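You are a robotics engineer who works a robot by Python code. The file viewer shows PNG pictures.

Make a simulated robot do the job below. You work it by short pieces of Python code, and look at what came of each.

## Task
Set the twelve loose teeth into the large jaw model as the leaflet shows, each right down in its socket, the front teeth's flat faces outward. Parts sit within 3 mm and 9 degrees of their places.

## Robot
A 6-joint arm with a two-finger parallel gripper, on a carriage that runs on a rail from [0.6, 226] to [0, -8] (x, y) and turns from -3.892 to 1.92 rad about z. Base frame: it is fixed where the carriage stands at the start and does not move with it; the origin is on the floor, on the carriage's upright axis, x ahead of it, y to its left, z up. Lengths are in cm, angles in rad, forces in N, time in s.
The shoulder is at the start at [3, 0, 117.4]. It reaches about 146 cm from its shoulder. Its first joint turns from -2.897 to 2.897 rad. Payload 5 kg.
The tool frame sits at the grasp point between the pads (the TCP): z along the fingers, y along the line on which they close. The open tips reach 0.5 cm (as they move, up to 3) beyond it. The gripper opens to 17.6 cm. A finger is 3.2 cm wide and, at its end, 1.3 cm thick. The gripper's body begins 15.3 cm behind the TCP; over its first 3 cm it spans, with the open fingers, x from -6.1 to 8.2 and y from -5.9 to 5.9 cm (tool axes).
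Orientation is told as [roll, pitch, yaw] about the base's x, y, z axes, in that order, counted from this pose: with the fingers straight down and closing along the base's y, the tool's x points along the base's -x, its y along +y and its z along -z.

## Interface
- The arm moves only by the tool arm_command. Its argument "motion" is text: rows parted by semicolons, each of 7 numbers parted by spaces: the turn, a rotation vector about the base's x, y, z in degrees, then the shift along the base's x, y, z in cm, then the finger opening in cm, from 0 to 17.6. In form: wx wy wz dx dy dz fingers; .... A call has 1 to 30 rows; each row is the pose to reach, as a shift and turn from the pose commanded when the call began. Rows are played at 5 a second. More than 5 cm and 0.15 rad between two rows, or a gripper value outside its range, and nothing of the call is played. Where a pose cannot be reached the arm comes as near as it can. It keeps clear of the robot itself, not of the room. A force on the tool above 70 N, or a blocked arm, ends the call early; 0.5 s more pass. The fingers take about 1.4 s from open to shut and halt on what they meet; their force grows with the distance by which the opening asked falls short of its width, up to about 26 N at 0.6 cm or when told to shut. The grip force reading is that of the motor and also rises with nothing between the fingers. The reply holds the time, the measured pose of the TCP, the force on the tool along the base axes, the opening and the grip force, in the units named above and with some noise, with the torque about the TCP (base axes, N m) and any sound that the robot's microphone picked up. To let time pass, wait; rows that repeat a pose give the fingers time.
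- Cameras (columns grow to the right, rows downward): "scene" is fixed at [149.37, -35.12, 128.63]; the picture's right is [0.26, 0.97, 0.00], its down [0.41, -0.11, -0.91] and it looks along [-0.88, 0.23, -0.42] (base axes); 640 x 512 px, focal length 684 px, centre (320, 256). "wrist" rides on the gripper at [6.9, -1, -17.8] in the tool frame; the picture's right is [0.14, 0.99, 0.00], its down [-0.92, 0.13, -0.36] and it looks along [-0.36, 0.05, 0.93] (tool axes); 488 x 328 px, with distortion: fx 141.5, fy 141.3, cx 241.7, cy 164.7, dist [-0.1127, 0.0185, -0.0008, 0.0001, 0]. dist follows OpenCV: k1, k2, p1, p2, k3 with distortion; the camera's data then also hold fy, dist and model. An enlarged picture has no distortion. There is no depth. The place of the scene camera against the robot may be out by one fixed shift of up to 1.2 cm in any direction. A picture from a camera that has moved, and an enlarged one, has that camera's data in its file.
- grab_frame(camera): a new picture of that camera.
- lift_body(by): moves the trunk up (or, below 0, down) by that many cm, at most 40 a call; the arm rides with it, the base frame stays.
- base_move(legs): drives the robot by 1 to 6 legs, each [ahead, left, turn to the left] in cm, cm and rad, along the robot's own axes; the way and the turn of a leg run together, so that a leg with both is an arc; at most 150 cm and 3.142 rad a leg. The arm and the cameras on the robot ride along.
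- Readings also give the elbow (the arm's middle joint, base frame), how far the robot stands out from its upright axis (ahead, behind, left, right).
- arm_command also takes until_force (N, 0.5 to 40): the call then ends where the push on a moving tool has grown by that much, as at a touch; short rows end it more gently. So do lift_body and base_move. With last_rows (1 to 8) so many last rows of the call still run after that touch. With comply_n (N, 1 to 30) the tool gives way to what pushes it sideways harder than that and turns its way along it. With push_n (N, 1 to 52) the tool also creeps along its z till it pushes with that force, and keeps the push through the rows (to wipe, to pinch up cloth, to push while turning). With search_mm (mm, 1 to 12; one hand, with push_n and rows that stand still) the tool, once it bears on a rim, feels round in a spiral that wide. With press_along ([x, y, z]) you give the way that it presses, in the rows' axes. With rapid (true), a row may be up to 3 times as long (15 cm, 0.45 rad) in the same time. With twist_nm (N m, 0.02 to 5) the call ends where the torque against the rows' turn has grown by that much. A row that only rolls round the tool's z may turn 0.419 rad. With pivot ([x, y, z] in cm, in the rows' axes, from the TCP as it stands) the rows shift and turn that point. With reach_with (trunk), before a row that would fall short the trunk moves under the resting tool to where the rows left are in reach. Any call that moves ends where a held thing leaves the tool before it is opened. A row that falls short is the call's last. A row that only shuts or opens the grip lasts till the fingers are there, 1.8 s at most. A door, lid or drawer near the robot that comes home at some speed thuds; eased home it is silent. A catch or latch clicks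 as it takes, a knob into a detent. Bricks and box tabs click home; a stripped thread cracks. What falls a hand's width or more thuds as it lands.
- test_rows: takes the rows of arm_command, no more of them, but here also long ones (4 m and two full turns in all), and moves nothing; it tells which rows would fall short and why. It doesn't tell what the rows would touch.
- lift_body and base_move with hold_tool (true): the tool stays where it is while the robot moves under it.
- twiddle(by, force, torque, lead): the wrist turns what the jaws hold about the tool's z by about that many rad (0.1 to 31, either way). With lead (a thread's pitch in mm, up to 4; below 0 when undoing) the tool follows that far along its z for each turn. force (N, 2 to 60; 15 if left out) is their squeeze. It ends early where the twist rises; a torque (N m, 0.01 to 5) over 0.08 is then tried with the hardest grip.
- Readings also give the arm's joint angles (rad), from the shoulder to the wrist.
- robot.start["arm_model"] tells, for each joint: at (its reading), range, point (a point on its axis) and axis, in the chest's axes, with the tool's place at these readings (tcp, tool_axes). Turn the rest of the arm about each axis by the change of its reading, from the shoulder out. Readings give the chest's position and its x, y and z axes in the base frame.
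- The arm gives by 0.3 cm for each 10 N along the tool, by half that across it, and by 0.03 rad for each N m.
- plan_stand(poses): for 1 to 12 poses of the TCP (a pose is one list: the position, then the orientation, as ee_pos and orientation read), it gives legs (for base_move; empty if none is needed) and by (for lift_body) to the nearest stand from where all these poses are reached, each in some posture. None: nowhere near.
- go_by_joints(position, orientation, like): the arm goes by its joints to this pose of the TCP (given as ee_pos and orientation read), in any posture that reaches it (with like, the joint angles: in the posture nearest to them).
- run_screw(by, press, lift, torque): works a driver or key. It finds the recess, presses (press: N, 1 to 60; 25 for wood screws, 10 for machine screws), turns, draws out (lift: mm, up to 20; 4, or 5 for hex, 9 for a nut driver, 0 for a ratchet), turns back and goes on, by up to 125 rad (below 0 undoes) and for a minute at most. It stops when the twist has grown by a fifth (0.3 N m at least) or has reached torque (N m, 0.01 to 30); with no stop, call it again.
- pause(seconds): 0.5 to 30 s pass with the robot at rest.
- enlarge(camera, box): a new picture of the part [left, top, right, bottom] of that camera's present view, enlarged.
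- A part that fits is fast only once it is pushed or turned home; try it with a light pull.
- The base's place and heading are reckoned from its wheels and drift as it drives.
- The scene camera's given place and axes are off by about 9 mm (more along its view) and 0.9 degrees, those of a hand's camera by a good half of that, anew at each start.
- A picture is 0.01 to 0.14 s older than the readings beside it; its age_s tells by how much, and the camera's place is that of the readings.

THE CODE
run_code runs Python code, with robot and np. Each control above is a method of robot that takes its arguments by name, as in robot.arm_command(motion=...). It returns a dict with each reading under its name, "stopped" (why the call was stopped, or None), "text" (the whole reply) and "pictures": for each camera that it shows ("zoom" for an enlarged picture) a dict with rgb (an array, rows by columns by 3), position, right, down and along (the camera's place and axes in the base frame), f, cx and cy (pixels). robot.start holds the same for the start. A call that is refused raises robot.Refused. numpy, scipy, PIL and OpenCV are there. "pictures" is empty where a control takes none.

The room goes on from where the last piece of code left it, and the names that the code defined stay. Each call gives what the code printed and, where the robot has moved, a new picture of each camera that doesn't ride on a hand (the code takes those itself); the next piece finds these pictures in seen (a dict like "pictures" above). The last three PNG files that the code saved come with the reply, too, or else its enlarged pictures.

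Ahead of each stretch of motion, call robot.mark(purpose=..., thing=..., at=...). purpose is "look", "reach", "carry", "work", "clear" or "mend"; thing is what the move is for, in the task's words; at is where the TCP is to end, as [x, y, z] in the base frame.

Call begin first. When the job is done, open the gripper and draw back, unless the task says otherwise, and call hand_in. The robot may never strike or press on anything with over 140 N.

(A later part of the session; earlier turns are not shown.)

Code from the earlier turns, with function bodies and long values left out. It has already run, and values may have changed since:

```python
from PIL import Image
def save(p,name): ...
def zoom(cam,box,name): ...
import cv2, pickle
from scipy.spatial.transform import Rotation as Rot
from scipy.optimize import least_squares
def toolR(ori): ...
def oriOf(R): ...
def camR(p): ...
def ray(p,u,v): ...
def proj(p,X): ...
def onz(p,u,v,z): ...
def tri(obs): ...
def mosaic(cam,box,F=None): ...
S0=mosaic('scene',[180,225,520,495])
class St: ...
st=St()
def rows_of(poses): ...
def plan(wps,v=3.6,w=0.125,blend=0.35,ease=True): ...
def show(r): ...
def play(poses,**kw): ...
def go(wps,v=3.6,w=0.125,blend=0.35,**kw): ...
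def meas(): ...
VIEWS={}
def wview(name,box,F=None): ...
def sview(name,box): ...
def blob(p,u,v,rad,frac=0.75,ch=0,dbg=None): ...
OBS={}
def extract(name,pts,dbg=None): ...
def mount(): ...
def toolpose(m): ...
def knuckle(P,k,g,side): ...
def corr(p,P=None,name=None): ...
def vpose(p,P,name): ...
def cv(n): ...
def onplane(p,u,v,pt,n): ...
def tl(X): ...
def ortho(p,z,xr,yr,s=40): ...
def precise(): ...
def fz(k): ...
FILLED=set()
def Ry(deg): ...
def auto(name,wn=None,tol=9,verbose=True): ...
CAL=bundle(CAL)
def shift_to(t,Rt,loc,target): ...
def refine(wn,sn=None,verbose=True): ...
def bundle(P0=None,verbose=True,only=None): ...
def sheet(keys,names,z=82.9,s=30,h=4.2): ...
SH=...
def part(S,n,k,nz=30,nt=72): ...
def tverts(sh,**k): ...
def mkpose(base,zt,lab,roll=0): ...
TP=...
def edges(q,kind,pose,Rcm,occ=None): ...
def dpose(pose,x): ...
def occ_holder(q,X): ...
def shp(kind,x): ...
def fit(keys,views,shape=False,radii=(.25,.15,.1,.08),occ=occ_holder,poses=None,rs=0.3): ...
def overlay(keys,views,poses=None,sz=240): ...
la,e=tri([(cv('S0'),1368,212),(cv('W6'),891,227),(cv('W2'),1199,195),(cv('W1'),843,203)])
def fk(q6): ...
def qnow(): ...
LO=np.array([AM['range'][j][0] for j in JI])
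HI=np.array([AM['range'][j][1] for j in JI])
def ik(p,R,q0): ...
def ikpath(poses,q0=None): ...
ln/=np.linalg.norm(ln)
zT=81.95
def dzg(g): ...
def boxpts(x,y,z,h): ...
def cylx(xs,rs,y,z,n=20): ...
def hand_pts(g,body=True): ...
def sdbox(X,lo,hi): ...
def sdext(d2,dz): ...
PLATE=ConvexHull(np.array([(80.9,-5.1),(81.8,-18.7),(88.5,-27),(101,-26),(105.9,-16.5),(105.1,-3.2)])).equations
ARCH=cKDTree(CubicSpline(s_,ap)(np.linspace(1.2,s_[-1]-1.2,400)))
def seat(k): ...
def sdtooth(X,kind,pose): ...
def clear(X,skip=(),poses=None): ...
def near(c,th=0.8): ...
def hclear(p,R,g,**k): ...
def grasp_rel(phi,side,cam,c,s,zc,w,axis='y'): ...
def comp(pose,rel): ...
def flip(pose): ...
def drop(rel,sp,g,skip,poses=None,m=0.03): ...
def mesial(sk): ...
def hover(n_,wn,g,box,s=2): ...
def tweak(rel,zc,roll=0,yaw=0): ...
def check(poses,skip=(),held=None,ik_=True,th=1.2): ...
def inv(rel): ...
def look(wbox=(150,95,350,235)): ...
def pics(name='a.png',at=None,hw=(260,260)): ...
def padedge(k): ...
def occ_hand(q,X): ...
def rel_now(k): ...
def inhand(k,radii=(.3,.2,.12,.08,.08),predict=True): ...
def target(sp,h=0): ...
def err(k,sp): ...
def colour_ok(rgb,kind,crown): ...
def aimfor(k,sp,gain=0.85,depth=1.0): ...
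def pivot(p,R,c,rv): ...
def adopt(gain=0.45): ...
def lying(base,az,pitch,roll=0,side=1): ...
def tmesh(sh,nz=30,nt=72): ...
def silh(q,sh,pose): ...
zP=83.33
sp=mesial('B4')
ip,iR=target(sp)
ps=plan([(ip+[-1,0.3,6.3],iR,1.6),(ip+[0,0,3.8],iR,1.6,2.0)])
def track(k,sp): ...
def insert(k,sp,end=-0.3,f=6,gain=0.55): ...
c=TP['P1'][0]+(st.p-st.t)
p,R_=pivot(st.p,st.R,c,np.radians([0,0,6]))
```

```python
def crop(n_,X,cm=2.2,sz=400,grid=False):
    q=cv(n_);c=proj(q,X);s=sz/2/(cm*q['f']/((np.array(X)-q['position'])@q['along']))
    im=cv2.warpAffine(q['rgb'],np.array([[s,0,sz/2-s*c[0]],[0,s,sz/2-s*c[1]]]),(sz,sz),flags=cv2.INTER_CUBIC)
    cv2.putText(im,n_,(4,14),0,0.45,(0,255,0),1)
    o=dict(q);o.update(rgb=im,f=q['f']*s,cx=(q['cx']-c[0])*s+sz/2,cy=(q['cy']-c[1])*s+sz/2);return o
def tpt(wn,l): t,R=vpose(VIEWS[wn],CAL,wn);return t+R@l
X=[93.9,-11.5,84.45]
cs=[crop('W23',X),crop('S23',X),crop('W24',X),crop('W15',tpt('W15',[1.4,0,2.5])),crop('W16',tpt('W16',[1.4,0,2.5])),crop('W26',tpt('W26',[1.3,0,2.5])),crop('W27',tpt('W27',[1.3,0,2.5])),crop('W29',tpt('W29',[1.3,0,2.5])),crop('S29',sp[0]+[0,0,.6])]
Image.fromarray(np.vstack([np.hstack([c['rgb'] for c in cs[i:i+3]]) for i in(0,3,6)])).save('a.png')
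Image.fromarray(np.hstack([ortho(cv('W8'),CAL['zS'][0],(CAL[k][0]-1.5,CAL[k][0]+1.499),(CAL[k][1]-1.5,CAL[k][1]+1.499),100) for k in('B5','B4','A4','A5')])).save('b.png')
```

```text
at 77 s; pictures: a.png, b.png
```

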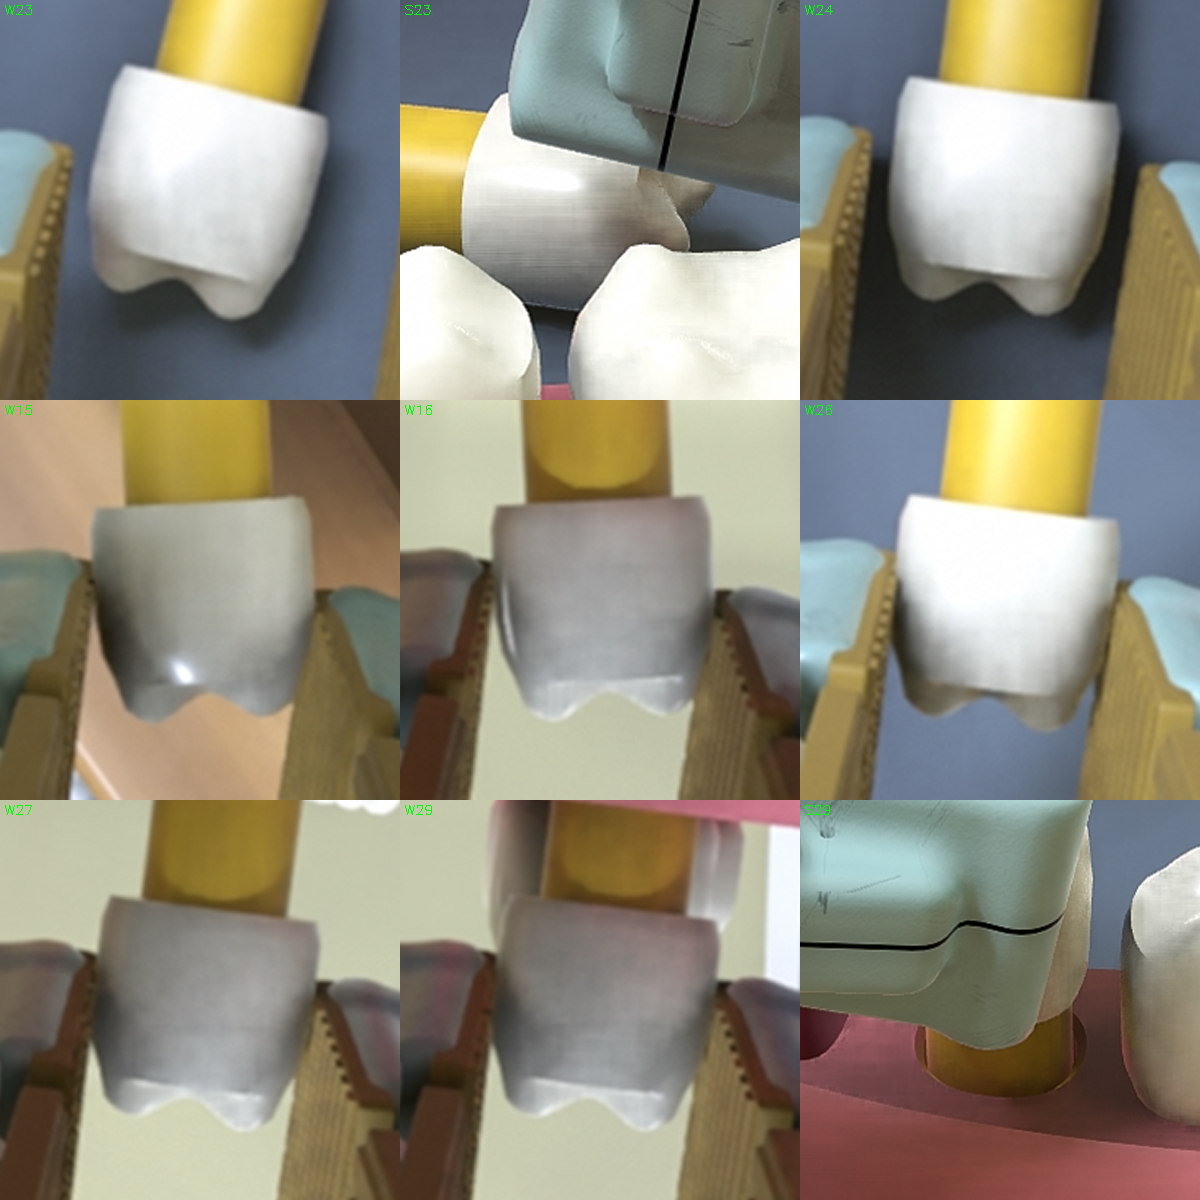

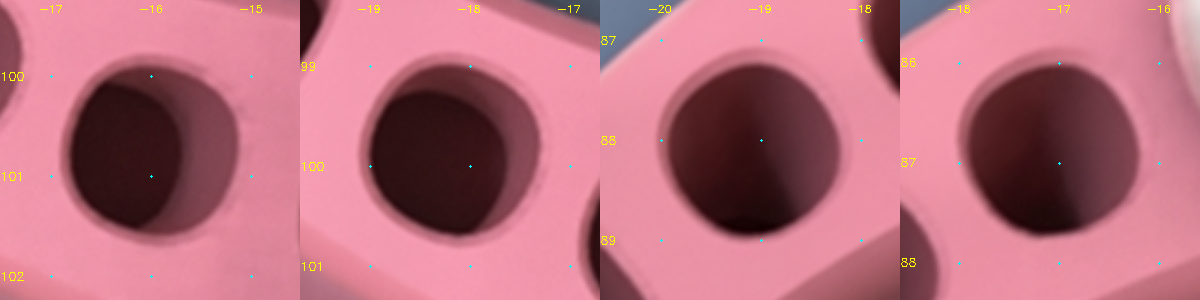

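```python
a,e1=tri([(cs[0],120,292),(cs[1],289,243)]);b,e2=tri([(cs[0],228,319),(cs[1],315,178)])
print(a,e1,b,e2,'roll',np.degrees(np.arcsin((a-b)[2]/np.linalg.norm(a-b))))
c1=crop('S23',[94.4,-10.8,84.6],1.2,600);c2=crop('S23',[93.3,-12.4,84.3],1.6,600)
Image.fromarray(np.hstack([c1['rgb'],c2['rgb']])).save('a.png')
```

```text
[ 95.07680414 -10.90265933  84.5994492 ] [0.022, 0.022] [ 94.06923634 -10.19804443  84.62343385] [0.025, 0.025] roll -1.1175621486033966
at 77 s; pictures: a.png
```

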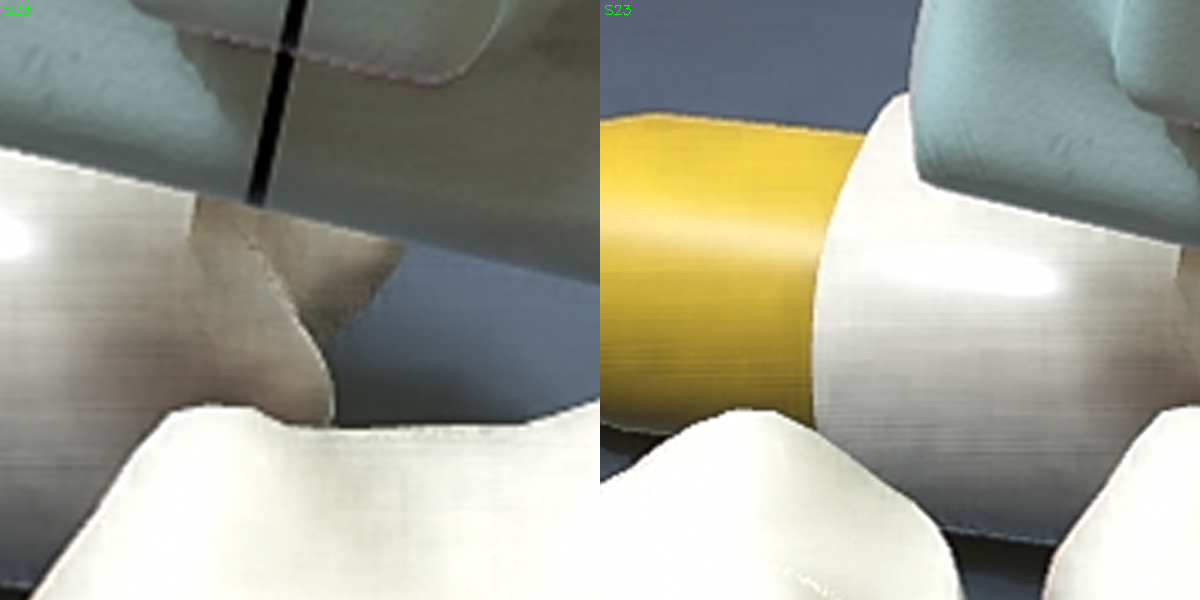

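```python
robot.mark(purpose='mend',thing='second premolar',at=ip.tolist())
c=TP['P1'][0]+(st.p-st.t)
p,R_=pivot(st.p,st.R,c,np.radians([-0.5,0.1,-12.5]))
st.held=(st.held[0],st.held[1]@Rot.from_euler('z',6.3,degrees=True).as_matrix())
r=go([(st.p+[-0.04,0,0.4],st.R,1.6,0.5),(p+[-0.03,0,0.4],R_,1.6)],w=0.075)
track('P1',sp)
robot.mark(purpose='carry',thing='second premolar',at=target(sp)[0].tolist())
p=aimfor('P1',sp,0.55)
r=go([(p+[0,0,1.3],R_,1.6),(p+[0,0,-0.3],R_,1.6)],v=0.4,until_force=7)
track('P1',sp)
```

```text
t 78.9 pos [98.74, -20.07, 90.87] ori [-0.017, -1.375, 1.066] F [-0.1, 0.4, -0.1] M [0.01, 0.03, 0.12] w 2.42 gf 24.3 stop None q [0.548, 1.246, 0.0, 1.302, 1.438, 1.422, -2.545]
    joints allow a turn about the tool's z of [5.411, -0.349]
W30 feat [] ['kL2', 'kR1', 'kR2'] rms 0.77 tool [ 98.77 -20.16  90.76] [-0.0188 -1.3753  1.0688] minus aim [ 0.15 -0.02 -0.17] g 2.34
  tooth vs seat: base [ 0.04 -0.02  1.4 ] tip [ 0.04 -0.04 -1.5 ] rot deg [-0.4 -0.   0.2]
(aim resynced)
t 80.9 pos [98.56, -19.98, 89.45] ori [-0.039, -1.378, 1.087] F [0.9, 0.3, 0.2] M [-0.01, 0.0, -0.01] w 2.42 gf 24.2 stop stopped in row 6: the force on the tool changed by as much as was asked; the commanded pose now lies on the row's line, as far along as the tool got q [0.546, 1.264, 0.0, 1.297, 1.445, 1.422, -2.562]
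    joints allow a turn about the tool's z of [5.585, -0.349]
    stopped in row 6 the force on the tool changed by as much as was asked; the commanded pose now lies on the row's line, as far along as the tool got
W31 feat [] ['kL2', 'kR1', 'kR2'] rms 0.34 tool [ 98.74 -20.1   89.44] [-0.0358 -1.3775  1.0829] minus aim [ 0.18 -0.12 -0.01] g 2.32
  tooth vs seat: base [0.02 0.03 0.09] tip [ 0.03  0.01 -2.81] rot deg [-0.4 -0.2  0. ]
at 81 s; pictures: scene, b.png, a.png
```

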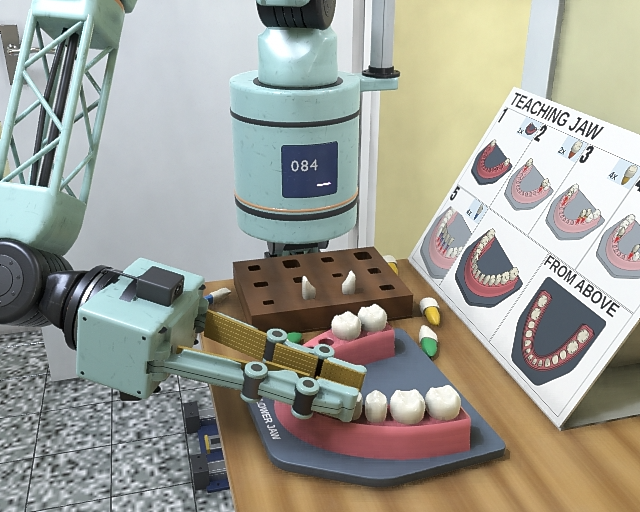

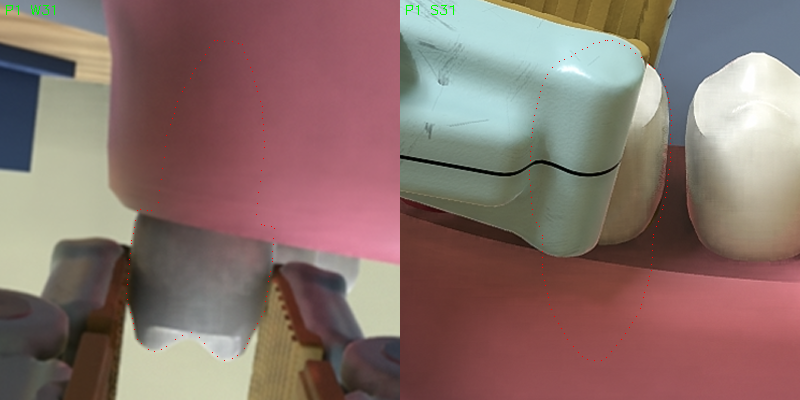

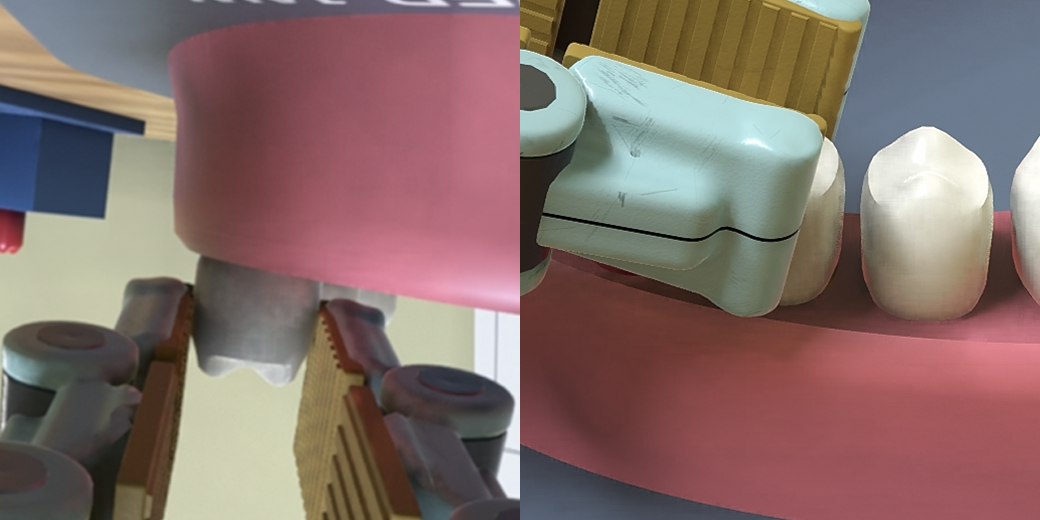

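```python
zG=86.68
for k,sk in(('P2','B5'),('P1','B4'),('M1','A6'),('M2','B6')): TP[k]=seat(sk)
FILLED.add('B4')
for k in('P3','P4'):
    b,R=TP[k];TP[k]=lying(b,np.degrees(np.arctan2(R[1,2],R[0,2])),7.1)
stage=lying([66.05,-12.75,85.55+0.96],135,7.1)
for phi in(15,20,25,30):
  for c in(0.4,0.6):
    for s in np.arange(0.2,1.3,0.1):
        rel=grasp_rel(phi,1,1,c,s,1.15,2.4);p,R=comp(stage,rel);cl=hclear(p,R,3.1)
        if min(cl.values())>0.2:
            ip,iR=comp(mesial('A5'),rel)
            print(phi,c,round(s,1),near(cl,3),near(hclear(ip,iR,2.4),1),ik(p,R,np.array([0,.6,2,1,.5,0]))[0].round(2),ik(ip,iR,np.array([0,.6,2,0,.5,1]))[0].round(2));break
relP3=grasp_rel(83,1,1,0.36,1.15,-0.8,1.7);gp,gR=comp(TP['P3'],relP3);print(gp,np.degrees(oriOf(gR)),near(hclear(gp,gR,2.4),1.5))
sp_,sR=comp(stage,relP3);print(near(hclear(sp_,sR,2.6),2))
rel=grasp_rel(22,1,1,0.45,0.9,1.15,2.4);g2,R2=comp(stage,rel);ip,iR=comp(mesial('A5'),rel)
ps=plan([(st.p+[0,0,4],st.R,3),(gp+[0,0,9],gR,3),(gp,gR,3),(sp_+[0,0,4],sR,3),(g2,R2,3),(g2+[0,0,5],R2,3),(ip+[0,0,4],iR,3)]);Q,E=ikpath(ps);print(Q[-34:].round(2),E.max())
```

```text
15 0.4 0.8 {'holder': 0.21} {'gum': 0.09, 'M1': 0.48} [-0.28  1.08  2.57  0.96 -1.45  0.44] [0.29 0.95 1.39 0.23 0.99 0.67]
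15 0.6 0.9 {'holder': 0.22} {'gum': -0.12, 'M1': 0.54} [-0.28  1.08  2.56  0.95 -1.45  0.43] [0.29 0.95 1.39 0.23 0.99 0.67]
20 0.4 0.9 {'holder': 0.29} {'gum': -0.13, 'M1': 0.55} [-0.25  1.01  2.57  0.91 -1.34  0.38] [0.31 0.99 1.33 0.28 1.1  0.63]
20 0.6 1.0 {'holder': 0.28} {'gum': -0.35, 'M1': 0.59} [-0.25  1.01  2.57  0.91 -1.34  0.38] [0.31 0.99 1.33 0.28 1.1  0.63]
25 0.4 0.9 {'holder': 0.28} {'gum': -0.31, 'M1': 0.53} [-0.22  0.94  2.57  0.87 -1.23  0.33] [0.33 1.03 1.26 0.32 1.2  0.6 ]
25 0.6 1.0 {'holder': 0.26} {'gum': -0.53, 'M1': 0.56} [-0.22  0.94  2.57  0.86 -1.23  0.33] [0.33 1.03 1.26 0.32 1.2  0.6 ]
30 0.4 0.9 {'holder': 0.28} {'gum': -0.48, 'M1': 0.53} [-0.18  0.88  2.56  0.82 -1.12  0.28] [0.35 1.07 1.19 0.36 1.3  0.58]
30 0.6 1.0 {'holder': 0.24, 'I4': 2.96} {'gum': -0.69, 'M1': 0.53} [-0.18  0.88  2.56  0.82 -1.11  0.28] [0.35 1.07 1.19 0.36 1.3  0.58]
[79.4436117  -0.1044152  85.25371723] [-7.95138670e-16  1.00000000e-01 -7.65186536e+00] {'table': 0.26, 'P3': 0.27, 'C2': 0.38, 'holder': 0.5, 'leaflet': 1.01}
{'holder': 0.28, 'I3': 1.51, 'I4': 1.61}
[[ 0.12  0.7   1.91  0.5   0.36 -0.63]
 [ 0.07  0.7   1.88  0.23  0.43 -0.26]
 [ 0.03  0.7   1.85  0.07  0.53 -0.  ]
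 [ 0.    0.73  1.82  0.    0.59  0.13]
 [ 0.    0.77  1.83  0.    0.54  0.13]
 [ 0.    0.81  1.84  0.    0.49  0.13]
 [ 0.03  0.8   1.88  0.    0.47  0.2 ]
 [ 0.06  0.76  1.92  0.    0.46  0.28]
 [ 0.1   0.73  1.97  0.    0.45  0.36]
 [ 0.14  0.69  2.01  0.    0.44  0.44]
 [ 0.18  0.66  2.05  0.    0.44  0.51]
 [ 0.2   0.63  2.09 -0.04  0.39  0.62]
 [ 0.16  0.61  2.18 -0.39  0.24  1.  ]
 [ 0.12  0.61  2.27 -1.33  0.18  1.98]
 [ 0.07  0.63  2.35 -2.05  0.3   2.75]
 [ 0.01  0.65  2.41 -2.24  0.47  3.  ]
 [-0.06  0.69  2.42 -2.17  0.61  3.  ]
 [-0.12  0.73  2.43 -2.11  0.73  3.  ]
 [-0.18  0.77  2.42 -2.04  0.85  3.  ]
 [-0.24  0.82  2.41 -1.97  0.96  3.  ]
 [-0.25  0.79  2.43 -1.96  0.99  3.  ]
 [-0.23  0.74  2.45 -1.99  0.95  3.  ]
 [-0.17  0.7   2.42 -2.03  0.83  3.  ]
 [-0.1   0.68  2.39 -2.08  0.71  3.  ]
 [-0.04  0.66  2.35 -2.12  0.57  3.  ]
 [ 0.02  0.64  2.26 -1.96  0.4   2.8 ]
 [ 0.08  0.64  2.16 -1.49  0.27  2.3 ]
 [ 0.12  0.66  2.05 -0.72  0.26  1.52]
 [ 0.17  0.69  1.93 -0.22  0.38  1.02]
 [ 0.21  0.73  1.8   0.01  0.55  0.8 ]
 [ 0.24  0.78  1.67  0.13  0.72  0.69]
 [ 0.28  0.85  1.53  0.2   0.9   0.65]
 [ 0.3   0.92  1.37  0.26  1.09  0.63]
 [ 0.32  0.96  1.29  0.29  1.18  0.63]] 7.932021910475465
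at 81 s; pictures: none, as the robot has not moved
```

```python
def clear(X,skip=(),poses=None):
    poses=poses or TP
    o={'table':sdbox(X,(58.6,-30,70),(135,30,zT)),'holder':sdbox(X,(61.03,-23.9,80),(77.02,-2.33,85.55)),
       'plate':sdext((X[:,:2]@PLATE[:,:2].T+PLATE[:,2]).max(1),X[:,2]-zP),'gum':sdext(ARCH.query(X[:,:2])[0]-1.3,X[:,2]-zG+.8)-.8,
       'leaflet':sdext((X-la)@ln,np.maximum(np.maximum(60.6-X[:,0],X[:,0]-102.8),X[:,2]-111)),'model':sdbox(X,(113,-23.5,80),(125,-11,93))}
    for k,ps in poses.items():
        if k not in skip: o[k]=sdtooth(X,k[0],ps)
    return {k:float(v.min()) for k,v in o.items() if k not in skip}
for sk,az,phis in(('A5',117,(72,69,66,62)),('A4',125,(54,45,38,32,27))):
  stage=lying([95,-14.5,84.3],az,7.1)
  for phi in phis:
    for s in np.arange(-1.2,1.3,0.05):
        rel=grasp_rel(phi,1,1,0.38,s,1.25,2.4);p,R=comp(stage,rel);cl=hclear(p,R,3.1)
        if min(cl.values())>0.17:
            ip,iR=comp(mesial(sk),rel);q2,e=ik(ip+[0,0,1],iR,np.array([0.4,1,1,0.5,1.5,0]))
            print(sk,phi,round(s,2),near(cl,1.2),round(cl['leaflet'],1),near(hclear(ip,iR,2.4),1),ik(p,R,np.array([0,.9,1.5,-.5,.8,1.5]))[0].round(2),q2.round(2),round(e,2));break
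```

```text
A5 72 -0.55 {'plate': 0.18} 12.8 {'gum': 0.13, 'M1': 0.82} [ 0.08  0.93  1.51 -0.28  0.62  1.25] [0.45 1.42 0.7  0.73 2.01 0.63] 2.47
A5 69 -0.15 {'plate': 0.18} 13.0 {'gum': -0.25, 'M1': 0.79} [ 0.06  0.93  1.54 -0.38  0.59  1.34] [0.44 1.42 0.67 0.7  2.01 0.64] 1.57
A5 66 0.05 {'plate': 0.17} 12.1 {'gum': -0.42, 'M1': 0.74} [ 0.05  0.92  1.56 -0.49  0.57  1.46] [0.44 1.42 0.65 0.67 2.01 0.64] 0.67
A5 62 0.25 {'plate': 0.17} 10.9 {'gum': -0.57, 'M1': 0.65} [ 0.03  0.92  1.59 -0.65  0.55  1.62] [0.43 1.4  0.66 0.63 1.97 0.63] 0.0
A4 54 0.5 {'plate': 0.18} 9.4 {'gum': -0.68} [-0.    0.9   1.7  -1.08  0.47  1.93] [0.4  1.42 0.52 0.49 2.01 0.57] 0.3
A4 45 0.7 {'plate': 0.2} 6.6 {'gum': -0.66} [-0.05  0.92  1.77 -1.46  0.55  2.34] [0.38 1.3  0.74 0.4  1.79 0.52] 0.0
A4 38 0.75 {'plate': 0.19} 4.1 {'gum': -0.51} [-0.09  0.94  1.8  -1.66  0.66  2.57] [0.36 1.21 0.89 0.35 1.62 0.5 ] 0.0
A4 32 0.8 {'plate': 0.21, 'M3': 0.89, 'gum': 1.08} 1.4 {'gum': -0.38} [-0.12  0.97  1.83 -1.76  0.77  2.7 ] [0.35 1.14 1.01 0.31 1.48 0.5 ] 0.0
at 81 s; pictures: none, as the robot has not moved
```

```python
def release(thing,g,back=1.0,up=3.2):
    p=st.p.copy();R_=st.R;robot.mark(purpose='clear',thing=thing,at=(p+[0,0,up]-back*R_[:,2]).tolist())
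    ps=[(p,R_,g),(p+[0,0,1.0]-0.3*back*R_[:,2],R_,g),(p+[0,0,up]-back*R_[:,2],R_,g)];check(ps,ik_=False);return play(ps)
_show=show
def show(r):
    print('t',r.get('time_s'),'pos',r.get('ee_pos'),'F',r.get('ft_force'),'M',r.get('ft_torque'),'w',r.get('grip_width'),'gf',r.get('gripper_force'),'stop',(r['stopped'] or '')[:60])
    for l in r['text'].split('\n'):
        if not l.startswith(('time_s','ee_pos','orient','ft_','grip','joint','elbow','trunk','robot x','stands','chest','mean force','stopped in row')): print('   !',l)
gp,gR=comp(TP['P3'],relP3)
r=release('second premolar',3.2)
robot.mark(purpose='reach',thing='third premolar',at=gp.tolist())
ps=plan([(gp+[1.5,-1,8.5],gR,2.4),(gp+[0,0,4.0],gR,2.4,2.5)]);check(ps,th=2)
r=play(ps);look();pics();print(near(hclear([*st.t[:2],gp[2]],st.Rt,2.45)))
Sj=sview('Sj',[265,320,420,430]);save(Sj,'b.png')
def jawshift(n_='Sj'):
    p=VIEWS[n_];o={}
    for k in OBS['S0']:
        if k in FILLED: continue
        u,v=OBS['S0'][k][0]+[p['cx']-S0['cx'],p['cy']-S0['cy']]
        if 50<u<p['rgb'].shape[1]-50 and 40<v<p['rgb'].shape[0]-40:
            b=blob(p,u,v,70,0.72 if k[0]=='H' else 0.78)
            if b: o[k]=(b[0]-(u,v)).round(1).tolist()
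    print('shift px',o)
jawshift()
```

```text
3 rows {'gum': (0.66, 0), 'P1': (0.21, 0), 'P2': (1.13, 0)}
t 82.2 pos [98.16, -20.84, 92.81] F [0.4, 0.7, -0.5] M [0.03, -0.03, 0.03] w 3.22 gf 0.1 stop 
17 rows {'P1': (1.29, 1), 'P2': (1.51, 2), 'M3': (1.5, 9), 'C2': (1.88, 16), 'P3': (1.51, 16), 'holder': (0.93, 16)}
  ik err 0.0 max dq [0.05 0.07 0.12 0.35 0.12 0.45] end [0.   0.77 1.83 0.   0.54 0.13] margin [2.31 0.88 0.65 1.31 0.64 0.46]
t 86.2 pos [79.52, -0.11, 89.04] F [0.5, -0.1, 0.2] M [-0.02, 0.0, 0.0] w 2.34 gf 0.1 stop 
W32 feat ['H23', 'kL1', 'kL2', 'kR1'] ['kL1', 'kL2', 'kR1', 'kR2'] rms 0.45 tool [79.46 -0.11 89.02] [-0.0015  0.0012 -0.1403] minus aim [ 0.02 -0.01 -0.23] g 2.32
{'table': 0.25, 'P3': 0.28, 'C2': 0.37, 'holder': 0.49}
shift px {'A5': [-1.4, -0.3], 'A4': [-0.6, -0.1], 'A3': [-0.5, -0.2], 'A2': [-0.2, -0.1], 'A1': [0.1, -0.0], 'B1': [0.1, 0.1], 'B2': [0.0, 0.0], 'B3': [-2.0, -0.2]}
at 86 s; pictures: scene, a.png, b.png
```

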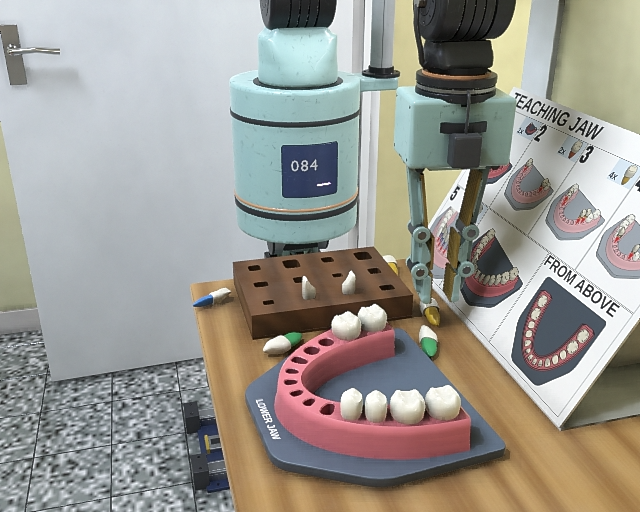

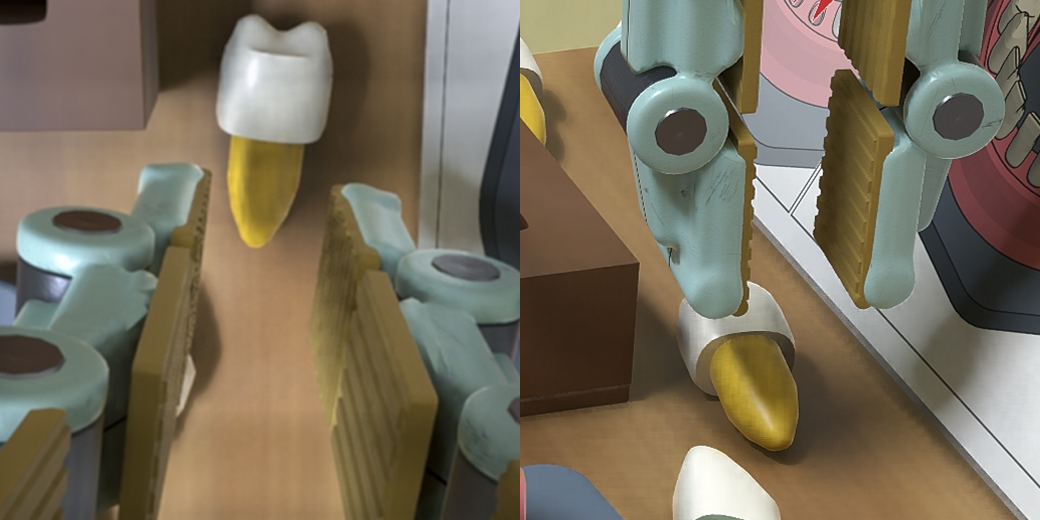

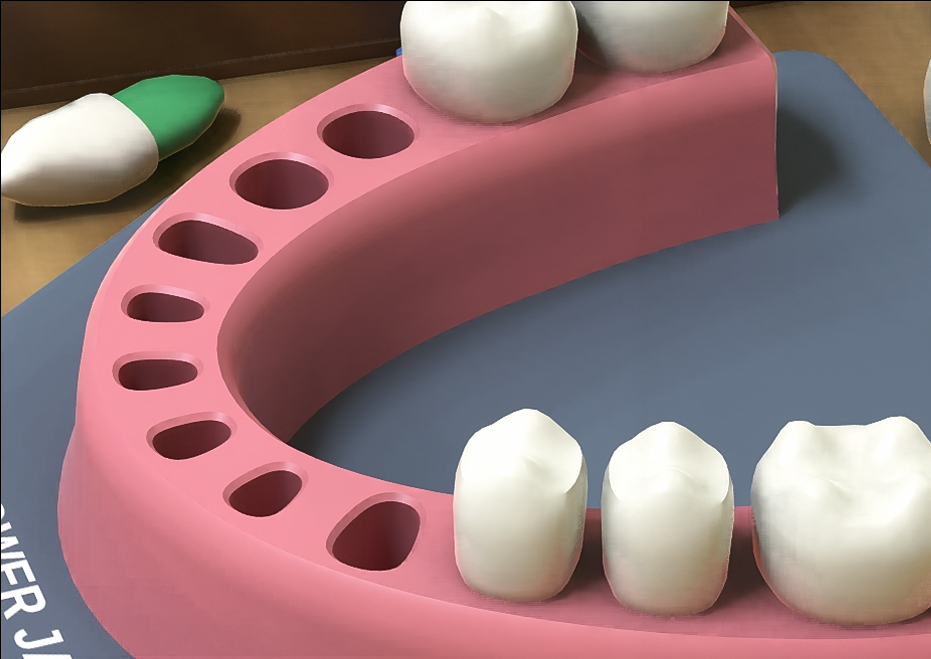

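```python
adopt()
r=go([(gp+[0,0,1.6],gR,2.4),(gp,gR,2.4,0.55)],v=1.0,until_force=4)
look();print(st.t-gp,near(hclear(st.t,st.Rt,1.9)),padedge('P3'))
assert not r['stopped'] and np.abs(st.t-gp).max()<0.22
p=st.p.copy()
r=play([(p,gR,1.9),(p,gR,0.8),(p,gR,0.8)])
assert 1.5<r['grip_width']<1.85
st.held=rel_now('P3')
stage=lying([95,-14.5,84.3],117,7.1);sp_,sR=target(stage)
robot.mark(purpose='carry',thing='third premolar',at=sp_.tolist())
ps=plan([(p+[0.2,0,4.2],gR,0.8,2.0),(p+[2.5,-2,8.5],Ry(-16),0.8),(sp_+[-3,3,7.0],sR,0.8),(sp_+[0,0,4.2],sR,0.8),(sp_+[0,0,0.9],sR,0.8,2.2)]);check(ps,skip=['P3'],held=('P',st.held,1.7),th=2.0)
r=play(ps);track('P3',stage)
```

```text
t 88.3 pos [79.27, -0.11, 85.28] F [0.5, -0.1, -0.6] M [-0.02, 0.0, -0.01] w 2.34 gf 0.0 stop 
W33 feat ['H23', 'kL1', 'kL2', 'kR1'] ['kL1', 'kL2', 'kR1', 'kR2'] rms 0.61 tool [79.38 -0.12 85.41] [-0.001   0.002  -0.1401] minus aim [-0.06 -0.02  0.16] g 2.33
[-0.05923495 -0.01654958  0.1583852 ] {'P3': 0.1, 'table': 0.45, 'C2': 0.46, 'holder': 0.49} [array([-0.4 , -1.19, -0.33]), array([-0.4 ,  1.15, -0.35]), array([-0.01, -1.21, -3.51]), array([-0.01,  1.13, -3.52])]
t 89.5 pos [79.45, -0.17, 85.38] F [0.7, 0.4, -0.1] M [0.01, -0.02, 0.0] w 1.62 gf 17.6 stop 
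15 rows {'table': (0.76, 0), 'holder': (0.65, 0), 'plate': (0.9, 14), 'gum': (-0.24, 14), 'leaflet': (1.8, 0), 'C2': (0.39, 0), 'M3': (1.58, 7), 'P2': (0.08, 14), 'M2': (1.18, 14), 'P1': (0.73, 14)}
  ik err 0.0 max dq [0.02 0.04 0.06 0.   0.06 0.1 ] end [0.17 0.99 1.33 0.   0.83 0.93] margin [2.69 1.07 0.73 2.86 1.15 2.05]
t 93.0 pos [96.15, -16.28, 88.01] F [-5.3, 2.6, 2.9] M [0.0, -0.01, 0.02] w 1.62 gf 17.8 stop 
W34 feat ['A5', 'A4', 'A3', 'B3', 'kL1', 'kL2', 'kR1', 'kR2'] ['kL1', 'kL2', 'kR1', 'kR2'] rms 0.5 tool [ 96.01 -16.23  88.01] [-0.0036  0.0025 -1.1125] minus aim [ 0.18 -0.04  0.31] g 1.52
  tooth vs seat: base [ 0.18 -0.03  1.21] tip [ 1.47 -2.61  0.85] rot deg [-0.   0.2 -0.4]
at 93 s; pictures: scene, b.png, a.png
```

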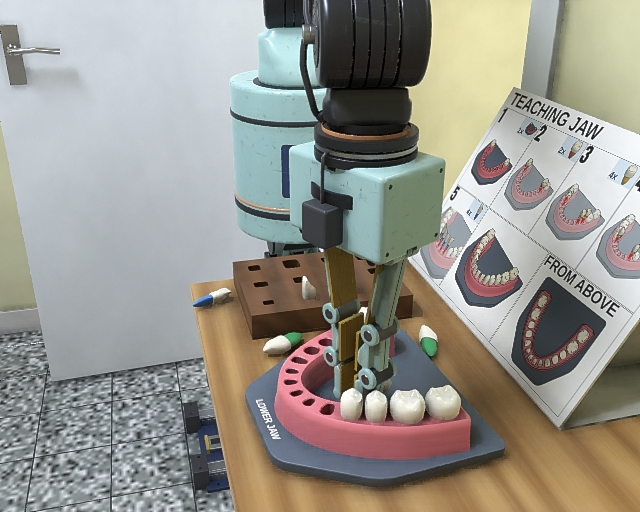

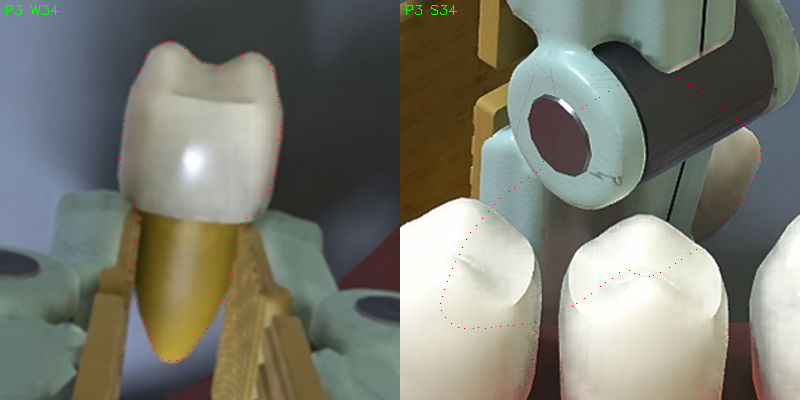

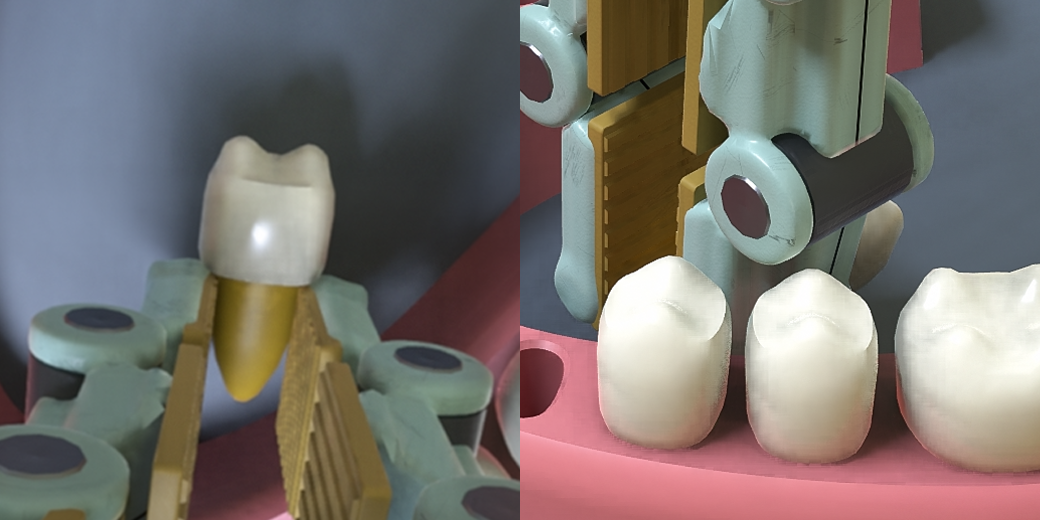

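```python
def check(poses,skip=(),held=None,ik_=True,th=1.2,need=None):
    worst={}
    for i,(p,R,g) in enumerate(poses):
        X=hand_pts(max(g,held[2]) if held else g)
        if held: X=np.vstack([X,tverts(SH[held[0]],nz=6,nt=12)@held[1][1].T+held[1][0]])
        for k,v in clear(X@R.T+p,skip=skip).items():
            if v<worst.get(k,(9,))[0]: worst[k]=(round(v,2),i)
    print(len(poses),'rows',{k:v for k,v in worst.items() if v[0]<th})
    m=min([v[0] for v in worst.values()]+[9])
    if ik_:
        Q,E=ikpath(poses);print('  ik err',E.max().round(2),'max dq',np.abs(np.diff(Q,axis=0)).max().round(2) if len(Q)>1 else '','end',Q[-1].round(2),'margin',np.minimum(Q-LO,HI-Q).min().round(2))
        if need is not None: assert E.max()<0.05
    if need is not None: assert m>=need,'too close'
    return m
stage=lying([93.1,-12.8,84.3],117,7.1);sp_,sR=target(stage);print(near(hclear(sp_,sR,3.2,skip=['P3']),2))
relA5=grasp_rel(55,1,1,0.38,0.5,1.3,2.4);gp,gR=comp(stage,relA5);print(near(hclear(gp,gR,3.2,skip=['P3']),2))
robot.mark(purpose='mend',thing='third premolar',at=sp_.tolist())
ps=plan([(sp_+[0,0,1.1],sR,0.8,1.2),(sp_+[0,0,-0.1],sR,0.8,0.45)]);check(ps,skip=['P3'],ik_=False,need=0.2)
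r=play(ps[:3]);r=play(ps[3:],until_force=3);track('P3',stage)
print('tooth bottom',(tverts(SH['P'])@TP['P3'][1].T+TP['P3'][0])[:,2].min())
```

```text
{'plate': 0.38, 'M2': 1.29, 'gum': 1.5, 'P1': 1.5, 'P2': 1.51, 'M1': 1.51, 'table': 1.76, 'M4': 1.85}
{'plate': 0.2, 'M3': 0.87, 'gum': 0.95, 'M1': 1.26, 'table': 1.58}
6 rows {'plate': (0.47, 5), 'gum': (0.6, 0), 'P2': (0.89, 0)}
t 94.0 pos [93.97, -14.6, 87.77] F [-0.6, 0.4, 0.0] M [-0.06, 0.02, 0.0] w 1.62 gf 17.8 stop 
t 94.8 pos [93.94, -14.54, 86.73] F [0.6, -0.4, 0.9] M [-0.04, -0.04, -0.03] w 1.62 gf 18.0 stop 
W35 feat ['A5', 'A4', 'A3', 'kL1', 'kL2', 'kR1', 'kR2'] ['kL1', 'kL2', 'kR1', 'kR2'] rms 0.58 tool [ 94.04 -14.55  86.81] [-0.0024  0.0039 -1.1116] minus aim [ 0.1  -0.05  0.1 ] g 1.53
  tooth vs seat: base [ 0.1  -0.04  0.01] tip [ 1.39 -2.61 -0.36] rot deg [ 0.1  0.1 -0.3]
tooth bottom 83.3301025177821
at 95 s; pictures: scene, b.png, a.png
```

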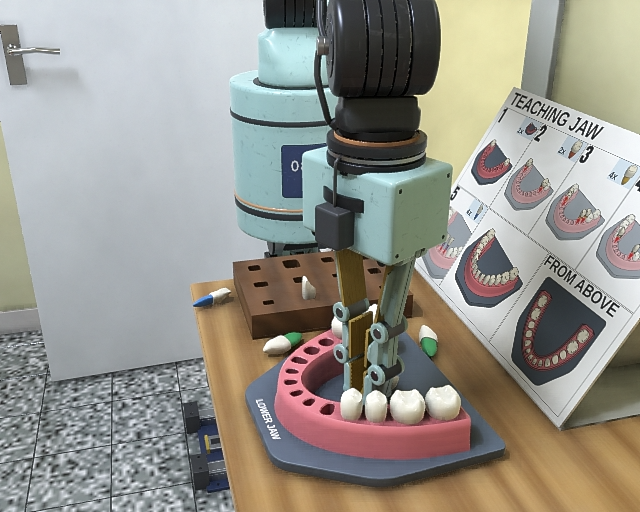

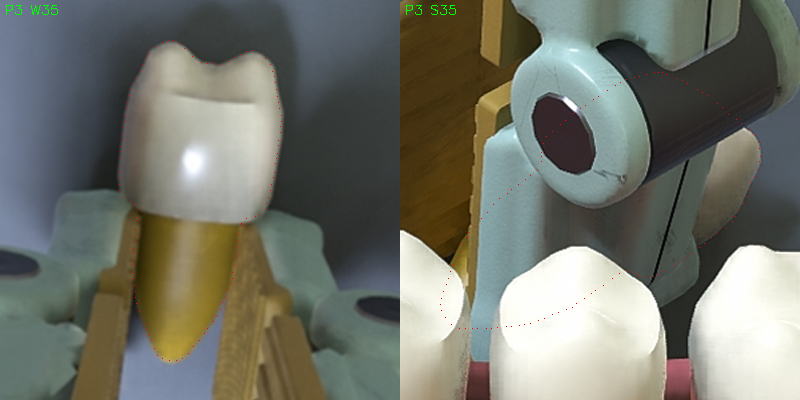

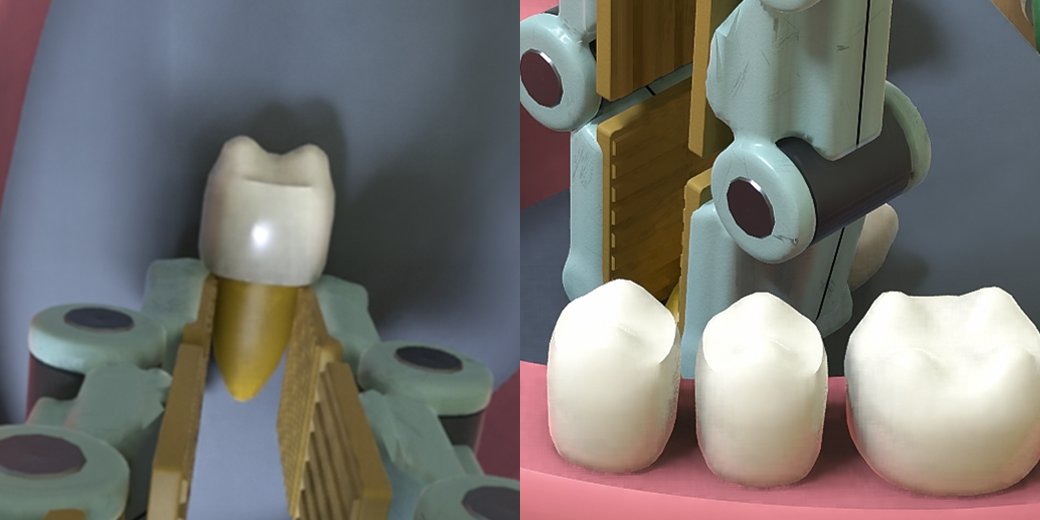

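```python
def fit1(k,views,radii=(.3,.2,.12,.08,.08),sig=(.3,.3,.3,.1,.1,.01),occ=None):
    kind=k[0];Q={n:cv(n) for n in views};p0=TP[k];x=np.zeros(6);V=tverts(SH[kind])
    for Rcm in radii:
        E={n:edges(Q[n],kind,dpose(p0,x),Rcm,occ or occ_hand) for n in views}
        def res(x):
            ps=dpose(p0,x);return np.concatenate([((proj(Q[n],V[e[0]]@ps[1].T+ps[0])-e[2])*e[1]).sum(1)/e[3]/0.03 for n,e in E.items()])
        def full(x):
            r=res(x);return np.r_[np.sign(r)*np.sqrt(np.log1p(r**2))*0.6,x/np.array(sig)]
        x=least_squares(full,x,max_nfev=20).x
    TP[k]=dpose(p0,x);b,R=TP[k]
    print(k,'base',b.round(2),'z',R[:,2].round(3),'lab',R[:,1].round(3),'change',x[:3].round(2),np.degrees(x[3:]).round(1),'n',[len(e[0]) for e in E.values()],'med',np.median(np.abs(res(x))).round(2))
    overlay([k],{k:views},sz=400).save('b.png')
def seek(k,**kw):
    st.gw=VIEWS[st.wn]['g']+CAL['v'+st.wn][6];fit1(k,[st.wn,st.sn],**kw)
def inhand(k,sig=(.2,.2,.2,.06,.05,.005),**kw):
    TP[k]=comp((st.t,st.Rt),st.held);seek(k,sig=sig,**kw);st.held=new=rel_now(k);print('  in hand: base',new[0].round(2),'axis',new[1][:,2].round(3),'lab',new[1][:,1].round(3))
adopt(1.0);p=st.p.copy()
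gp,gR=comp(TP['P3'],relA5)
robot.mark(purpose='reach',thing='third premolar',at=gp.tolist())
r=play([(p,sR,3.2)])
ps=plan([(gp+[0,0,0.8],gR,3.2)],w=0.11);check(ps,need=0.2)
r=play(ps);look();seek('P3',sig=(.3,.3,.05,.1,.01,.002));pics()
```

```text
t 95.6 pos [93.97, -14.55, 86.73] F [-0.5, 0.6, -0.2] M [-0.01, 0.01, 0.0] w 3.22 gf 0.0 stop 
6 rows {'plate': (0.41, 0), 'P3': (0.39, 1), 'M3': (1.09, 5)}
  ik err 0.0 max dq 0.25 end [-0.03  0.9   1.68 -0.94  0.55  1.95] margin 0.88
t 97.3 pos [92.42, -11.08, 87.71] F [0.0, 0.7, 0.7] M [-0.02, 0.02, -0.02] w 3.22 gf 0.1 stop 
W36 feat ['A3', 'B2', 'B3', 'kL1', 'kL2', 'kR1', 'kR2'] ['kL2', 'kR1', 'kR2'] rms 3.41 tool [ 92.44 -10.96  87.7 ] [-0.0037 -0.4843 -1.1057] minus aim [ 0.13  0.09 -0.01] g 3.22
P3 base [ 93.22 -12.85  84.28] z [-0.446  0.886  0.128] lab [ 0.893  0.45  -0.001] change [ 0.02 -0.01 -0.02] [ 0.   0.1 -0. ] n [65, 48] med 0.37
at 97 s; pictures: scene, b.png, a.png
```

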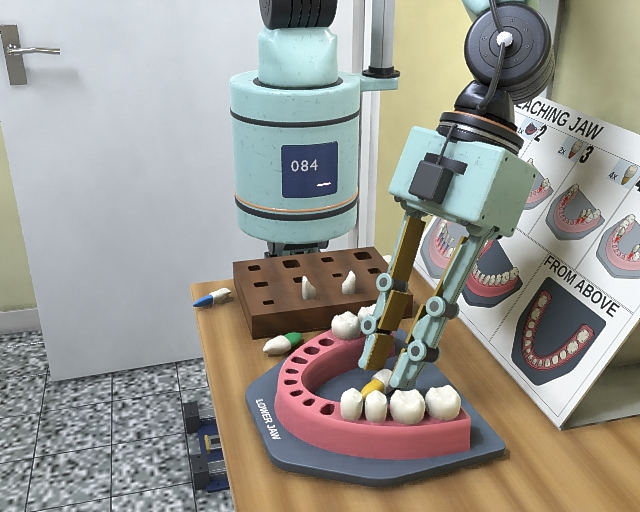

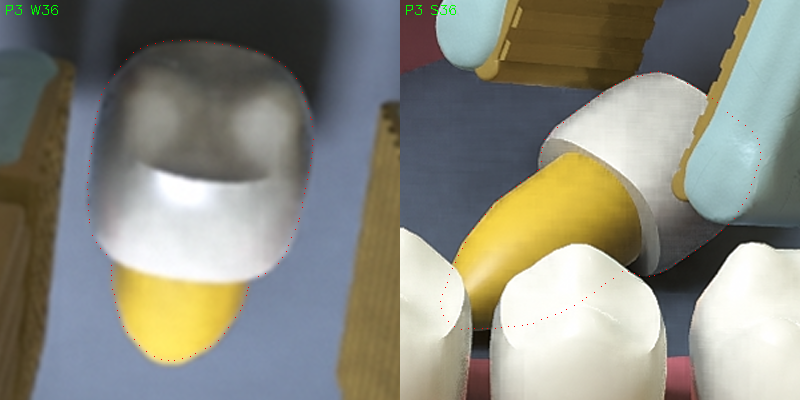

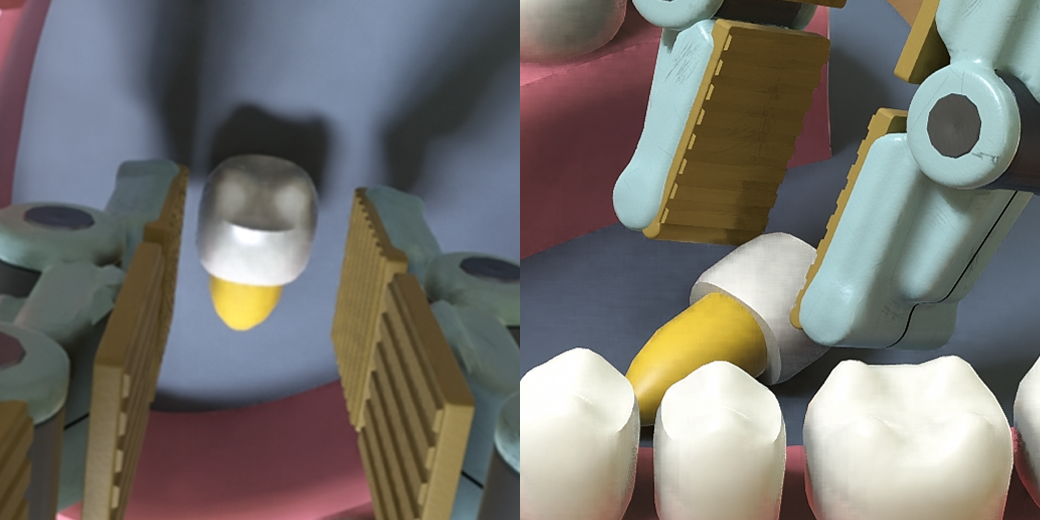

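```python
gp,gR=comp(TP['P3'],relA5);gR=st.R;adopt()
r=go([(gp,gR,3.2)],v=0.5,until_force=4)
look();print(st.t-gp,near(hclear(st.t,st.Rt,3.0)),padedge('P3'))
assert np.abs(st.t-gp).max()<0.25
p=st.p+(gp-st.t)*0.5
r=play([(p,gR,2.6),(p,gR,1.6),(p,gR,1.6)])
assert 2.2<r['grip_width']<2.6
look();st.held=rel_now('P3');inhand('P3')
sp=mesial('A5');ip,iR=target(sp)
robot.mark(purpose='carry',thing='third premolar',at=ip.tolist())
ps=plan([(p+[0,0,4.5],gR,1.6,2.0),(ip+[1.5,0.5,6.3],iR,1.6),(ip+[0,0,3.9],iR,1.6,2.0)]);check(ps,skip=['P3'],held=('P',st.held,2.4),th=2.0,need=0.5)
print(robot.test_rows(motion=rows_of(ps+[(ip+[0,0,0.5],iR,1.6)]))['text'],near(hclear(ip,iR,2.4,skip=['P3'])))
pics()
```

```text
t 98.2 pos [92.21, -11.05, 87.01] F [-0.4, 0.3, -0.1] M [-0.01, -0.04, 0.0] w 3.22 gf 0.1 stop 
W37 feat ['B2', 'B3', 'kL1', 'kL2', 'kR1', 'kR2'] ['kL2', 'kR1', 'kR2'] rms 0.67 tool [ 92.24 -10.98  86.92] [-0.004  -0.4867 -1.1044] minus aim [-0.09  0.09  0.04] g 3.23
[-0.08964754  0.08742855  0.04306565] {'plate': 0.23, 'P3': 0.25} [array([-0.98, -1.66,  2.05]), array([-0.99,  1.56,  2.04]), array([ 0.87, -1.66, -0.57]), array([ 0.86,  1.56, -0.57])]
t 99.4 pos [92.23, -11.01, 87.03] F [0.8, -0.3, 0.0] M [0.02, -0.02, -0.03] w 2.39 gf 24.5 stop 
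W38 feat ['B2', 'B3', 'kL1', 'kR1', 'kR2'] ['kL2', 'kR1', 'kR2'] rms 0.75 tool [ 92.24 -10.93  86.95] [-0.0032 -0.4867 -1.1042] minus aim [-0.13  0.18  0.09] g 2.31
P3 base [ 93.23 -12.9   84.28] z [-0.439  0.89   0.122] lab [ 0.897  0.443 -0.003] change [ 0.   -0.04 -0.  ] [-0.5 -0.3  0. ] n [48, 44] med 0.38
  in hand: base [-0.69  0.01  3.39] axis [ 0.82   0.006 -0.572] lab [-0.006  1.     0.003]
17 rows {'plate': (0.83, 0), 'gum': (0.99, 16), 'M1': (0.69, 16), 'M3': (1.5, 0)}
  ik err 0.0 max dq 0.28 end [0.42 1.28 0.8  0.57 1.85 0.6 ] margin 0.12
every row is in reach {'gum': -0.46, 'M1': 0.69}
at 99 s; pictures: scene, b.png, a.png
```

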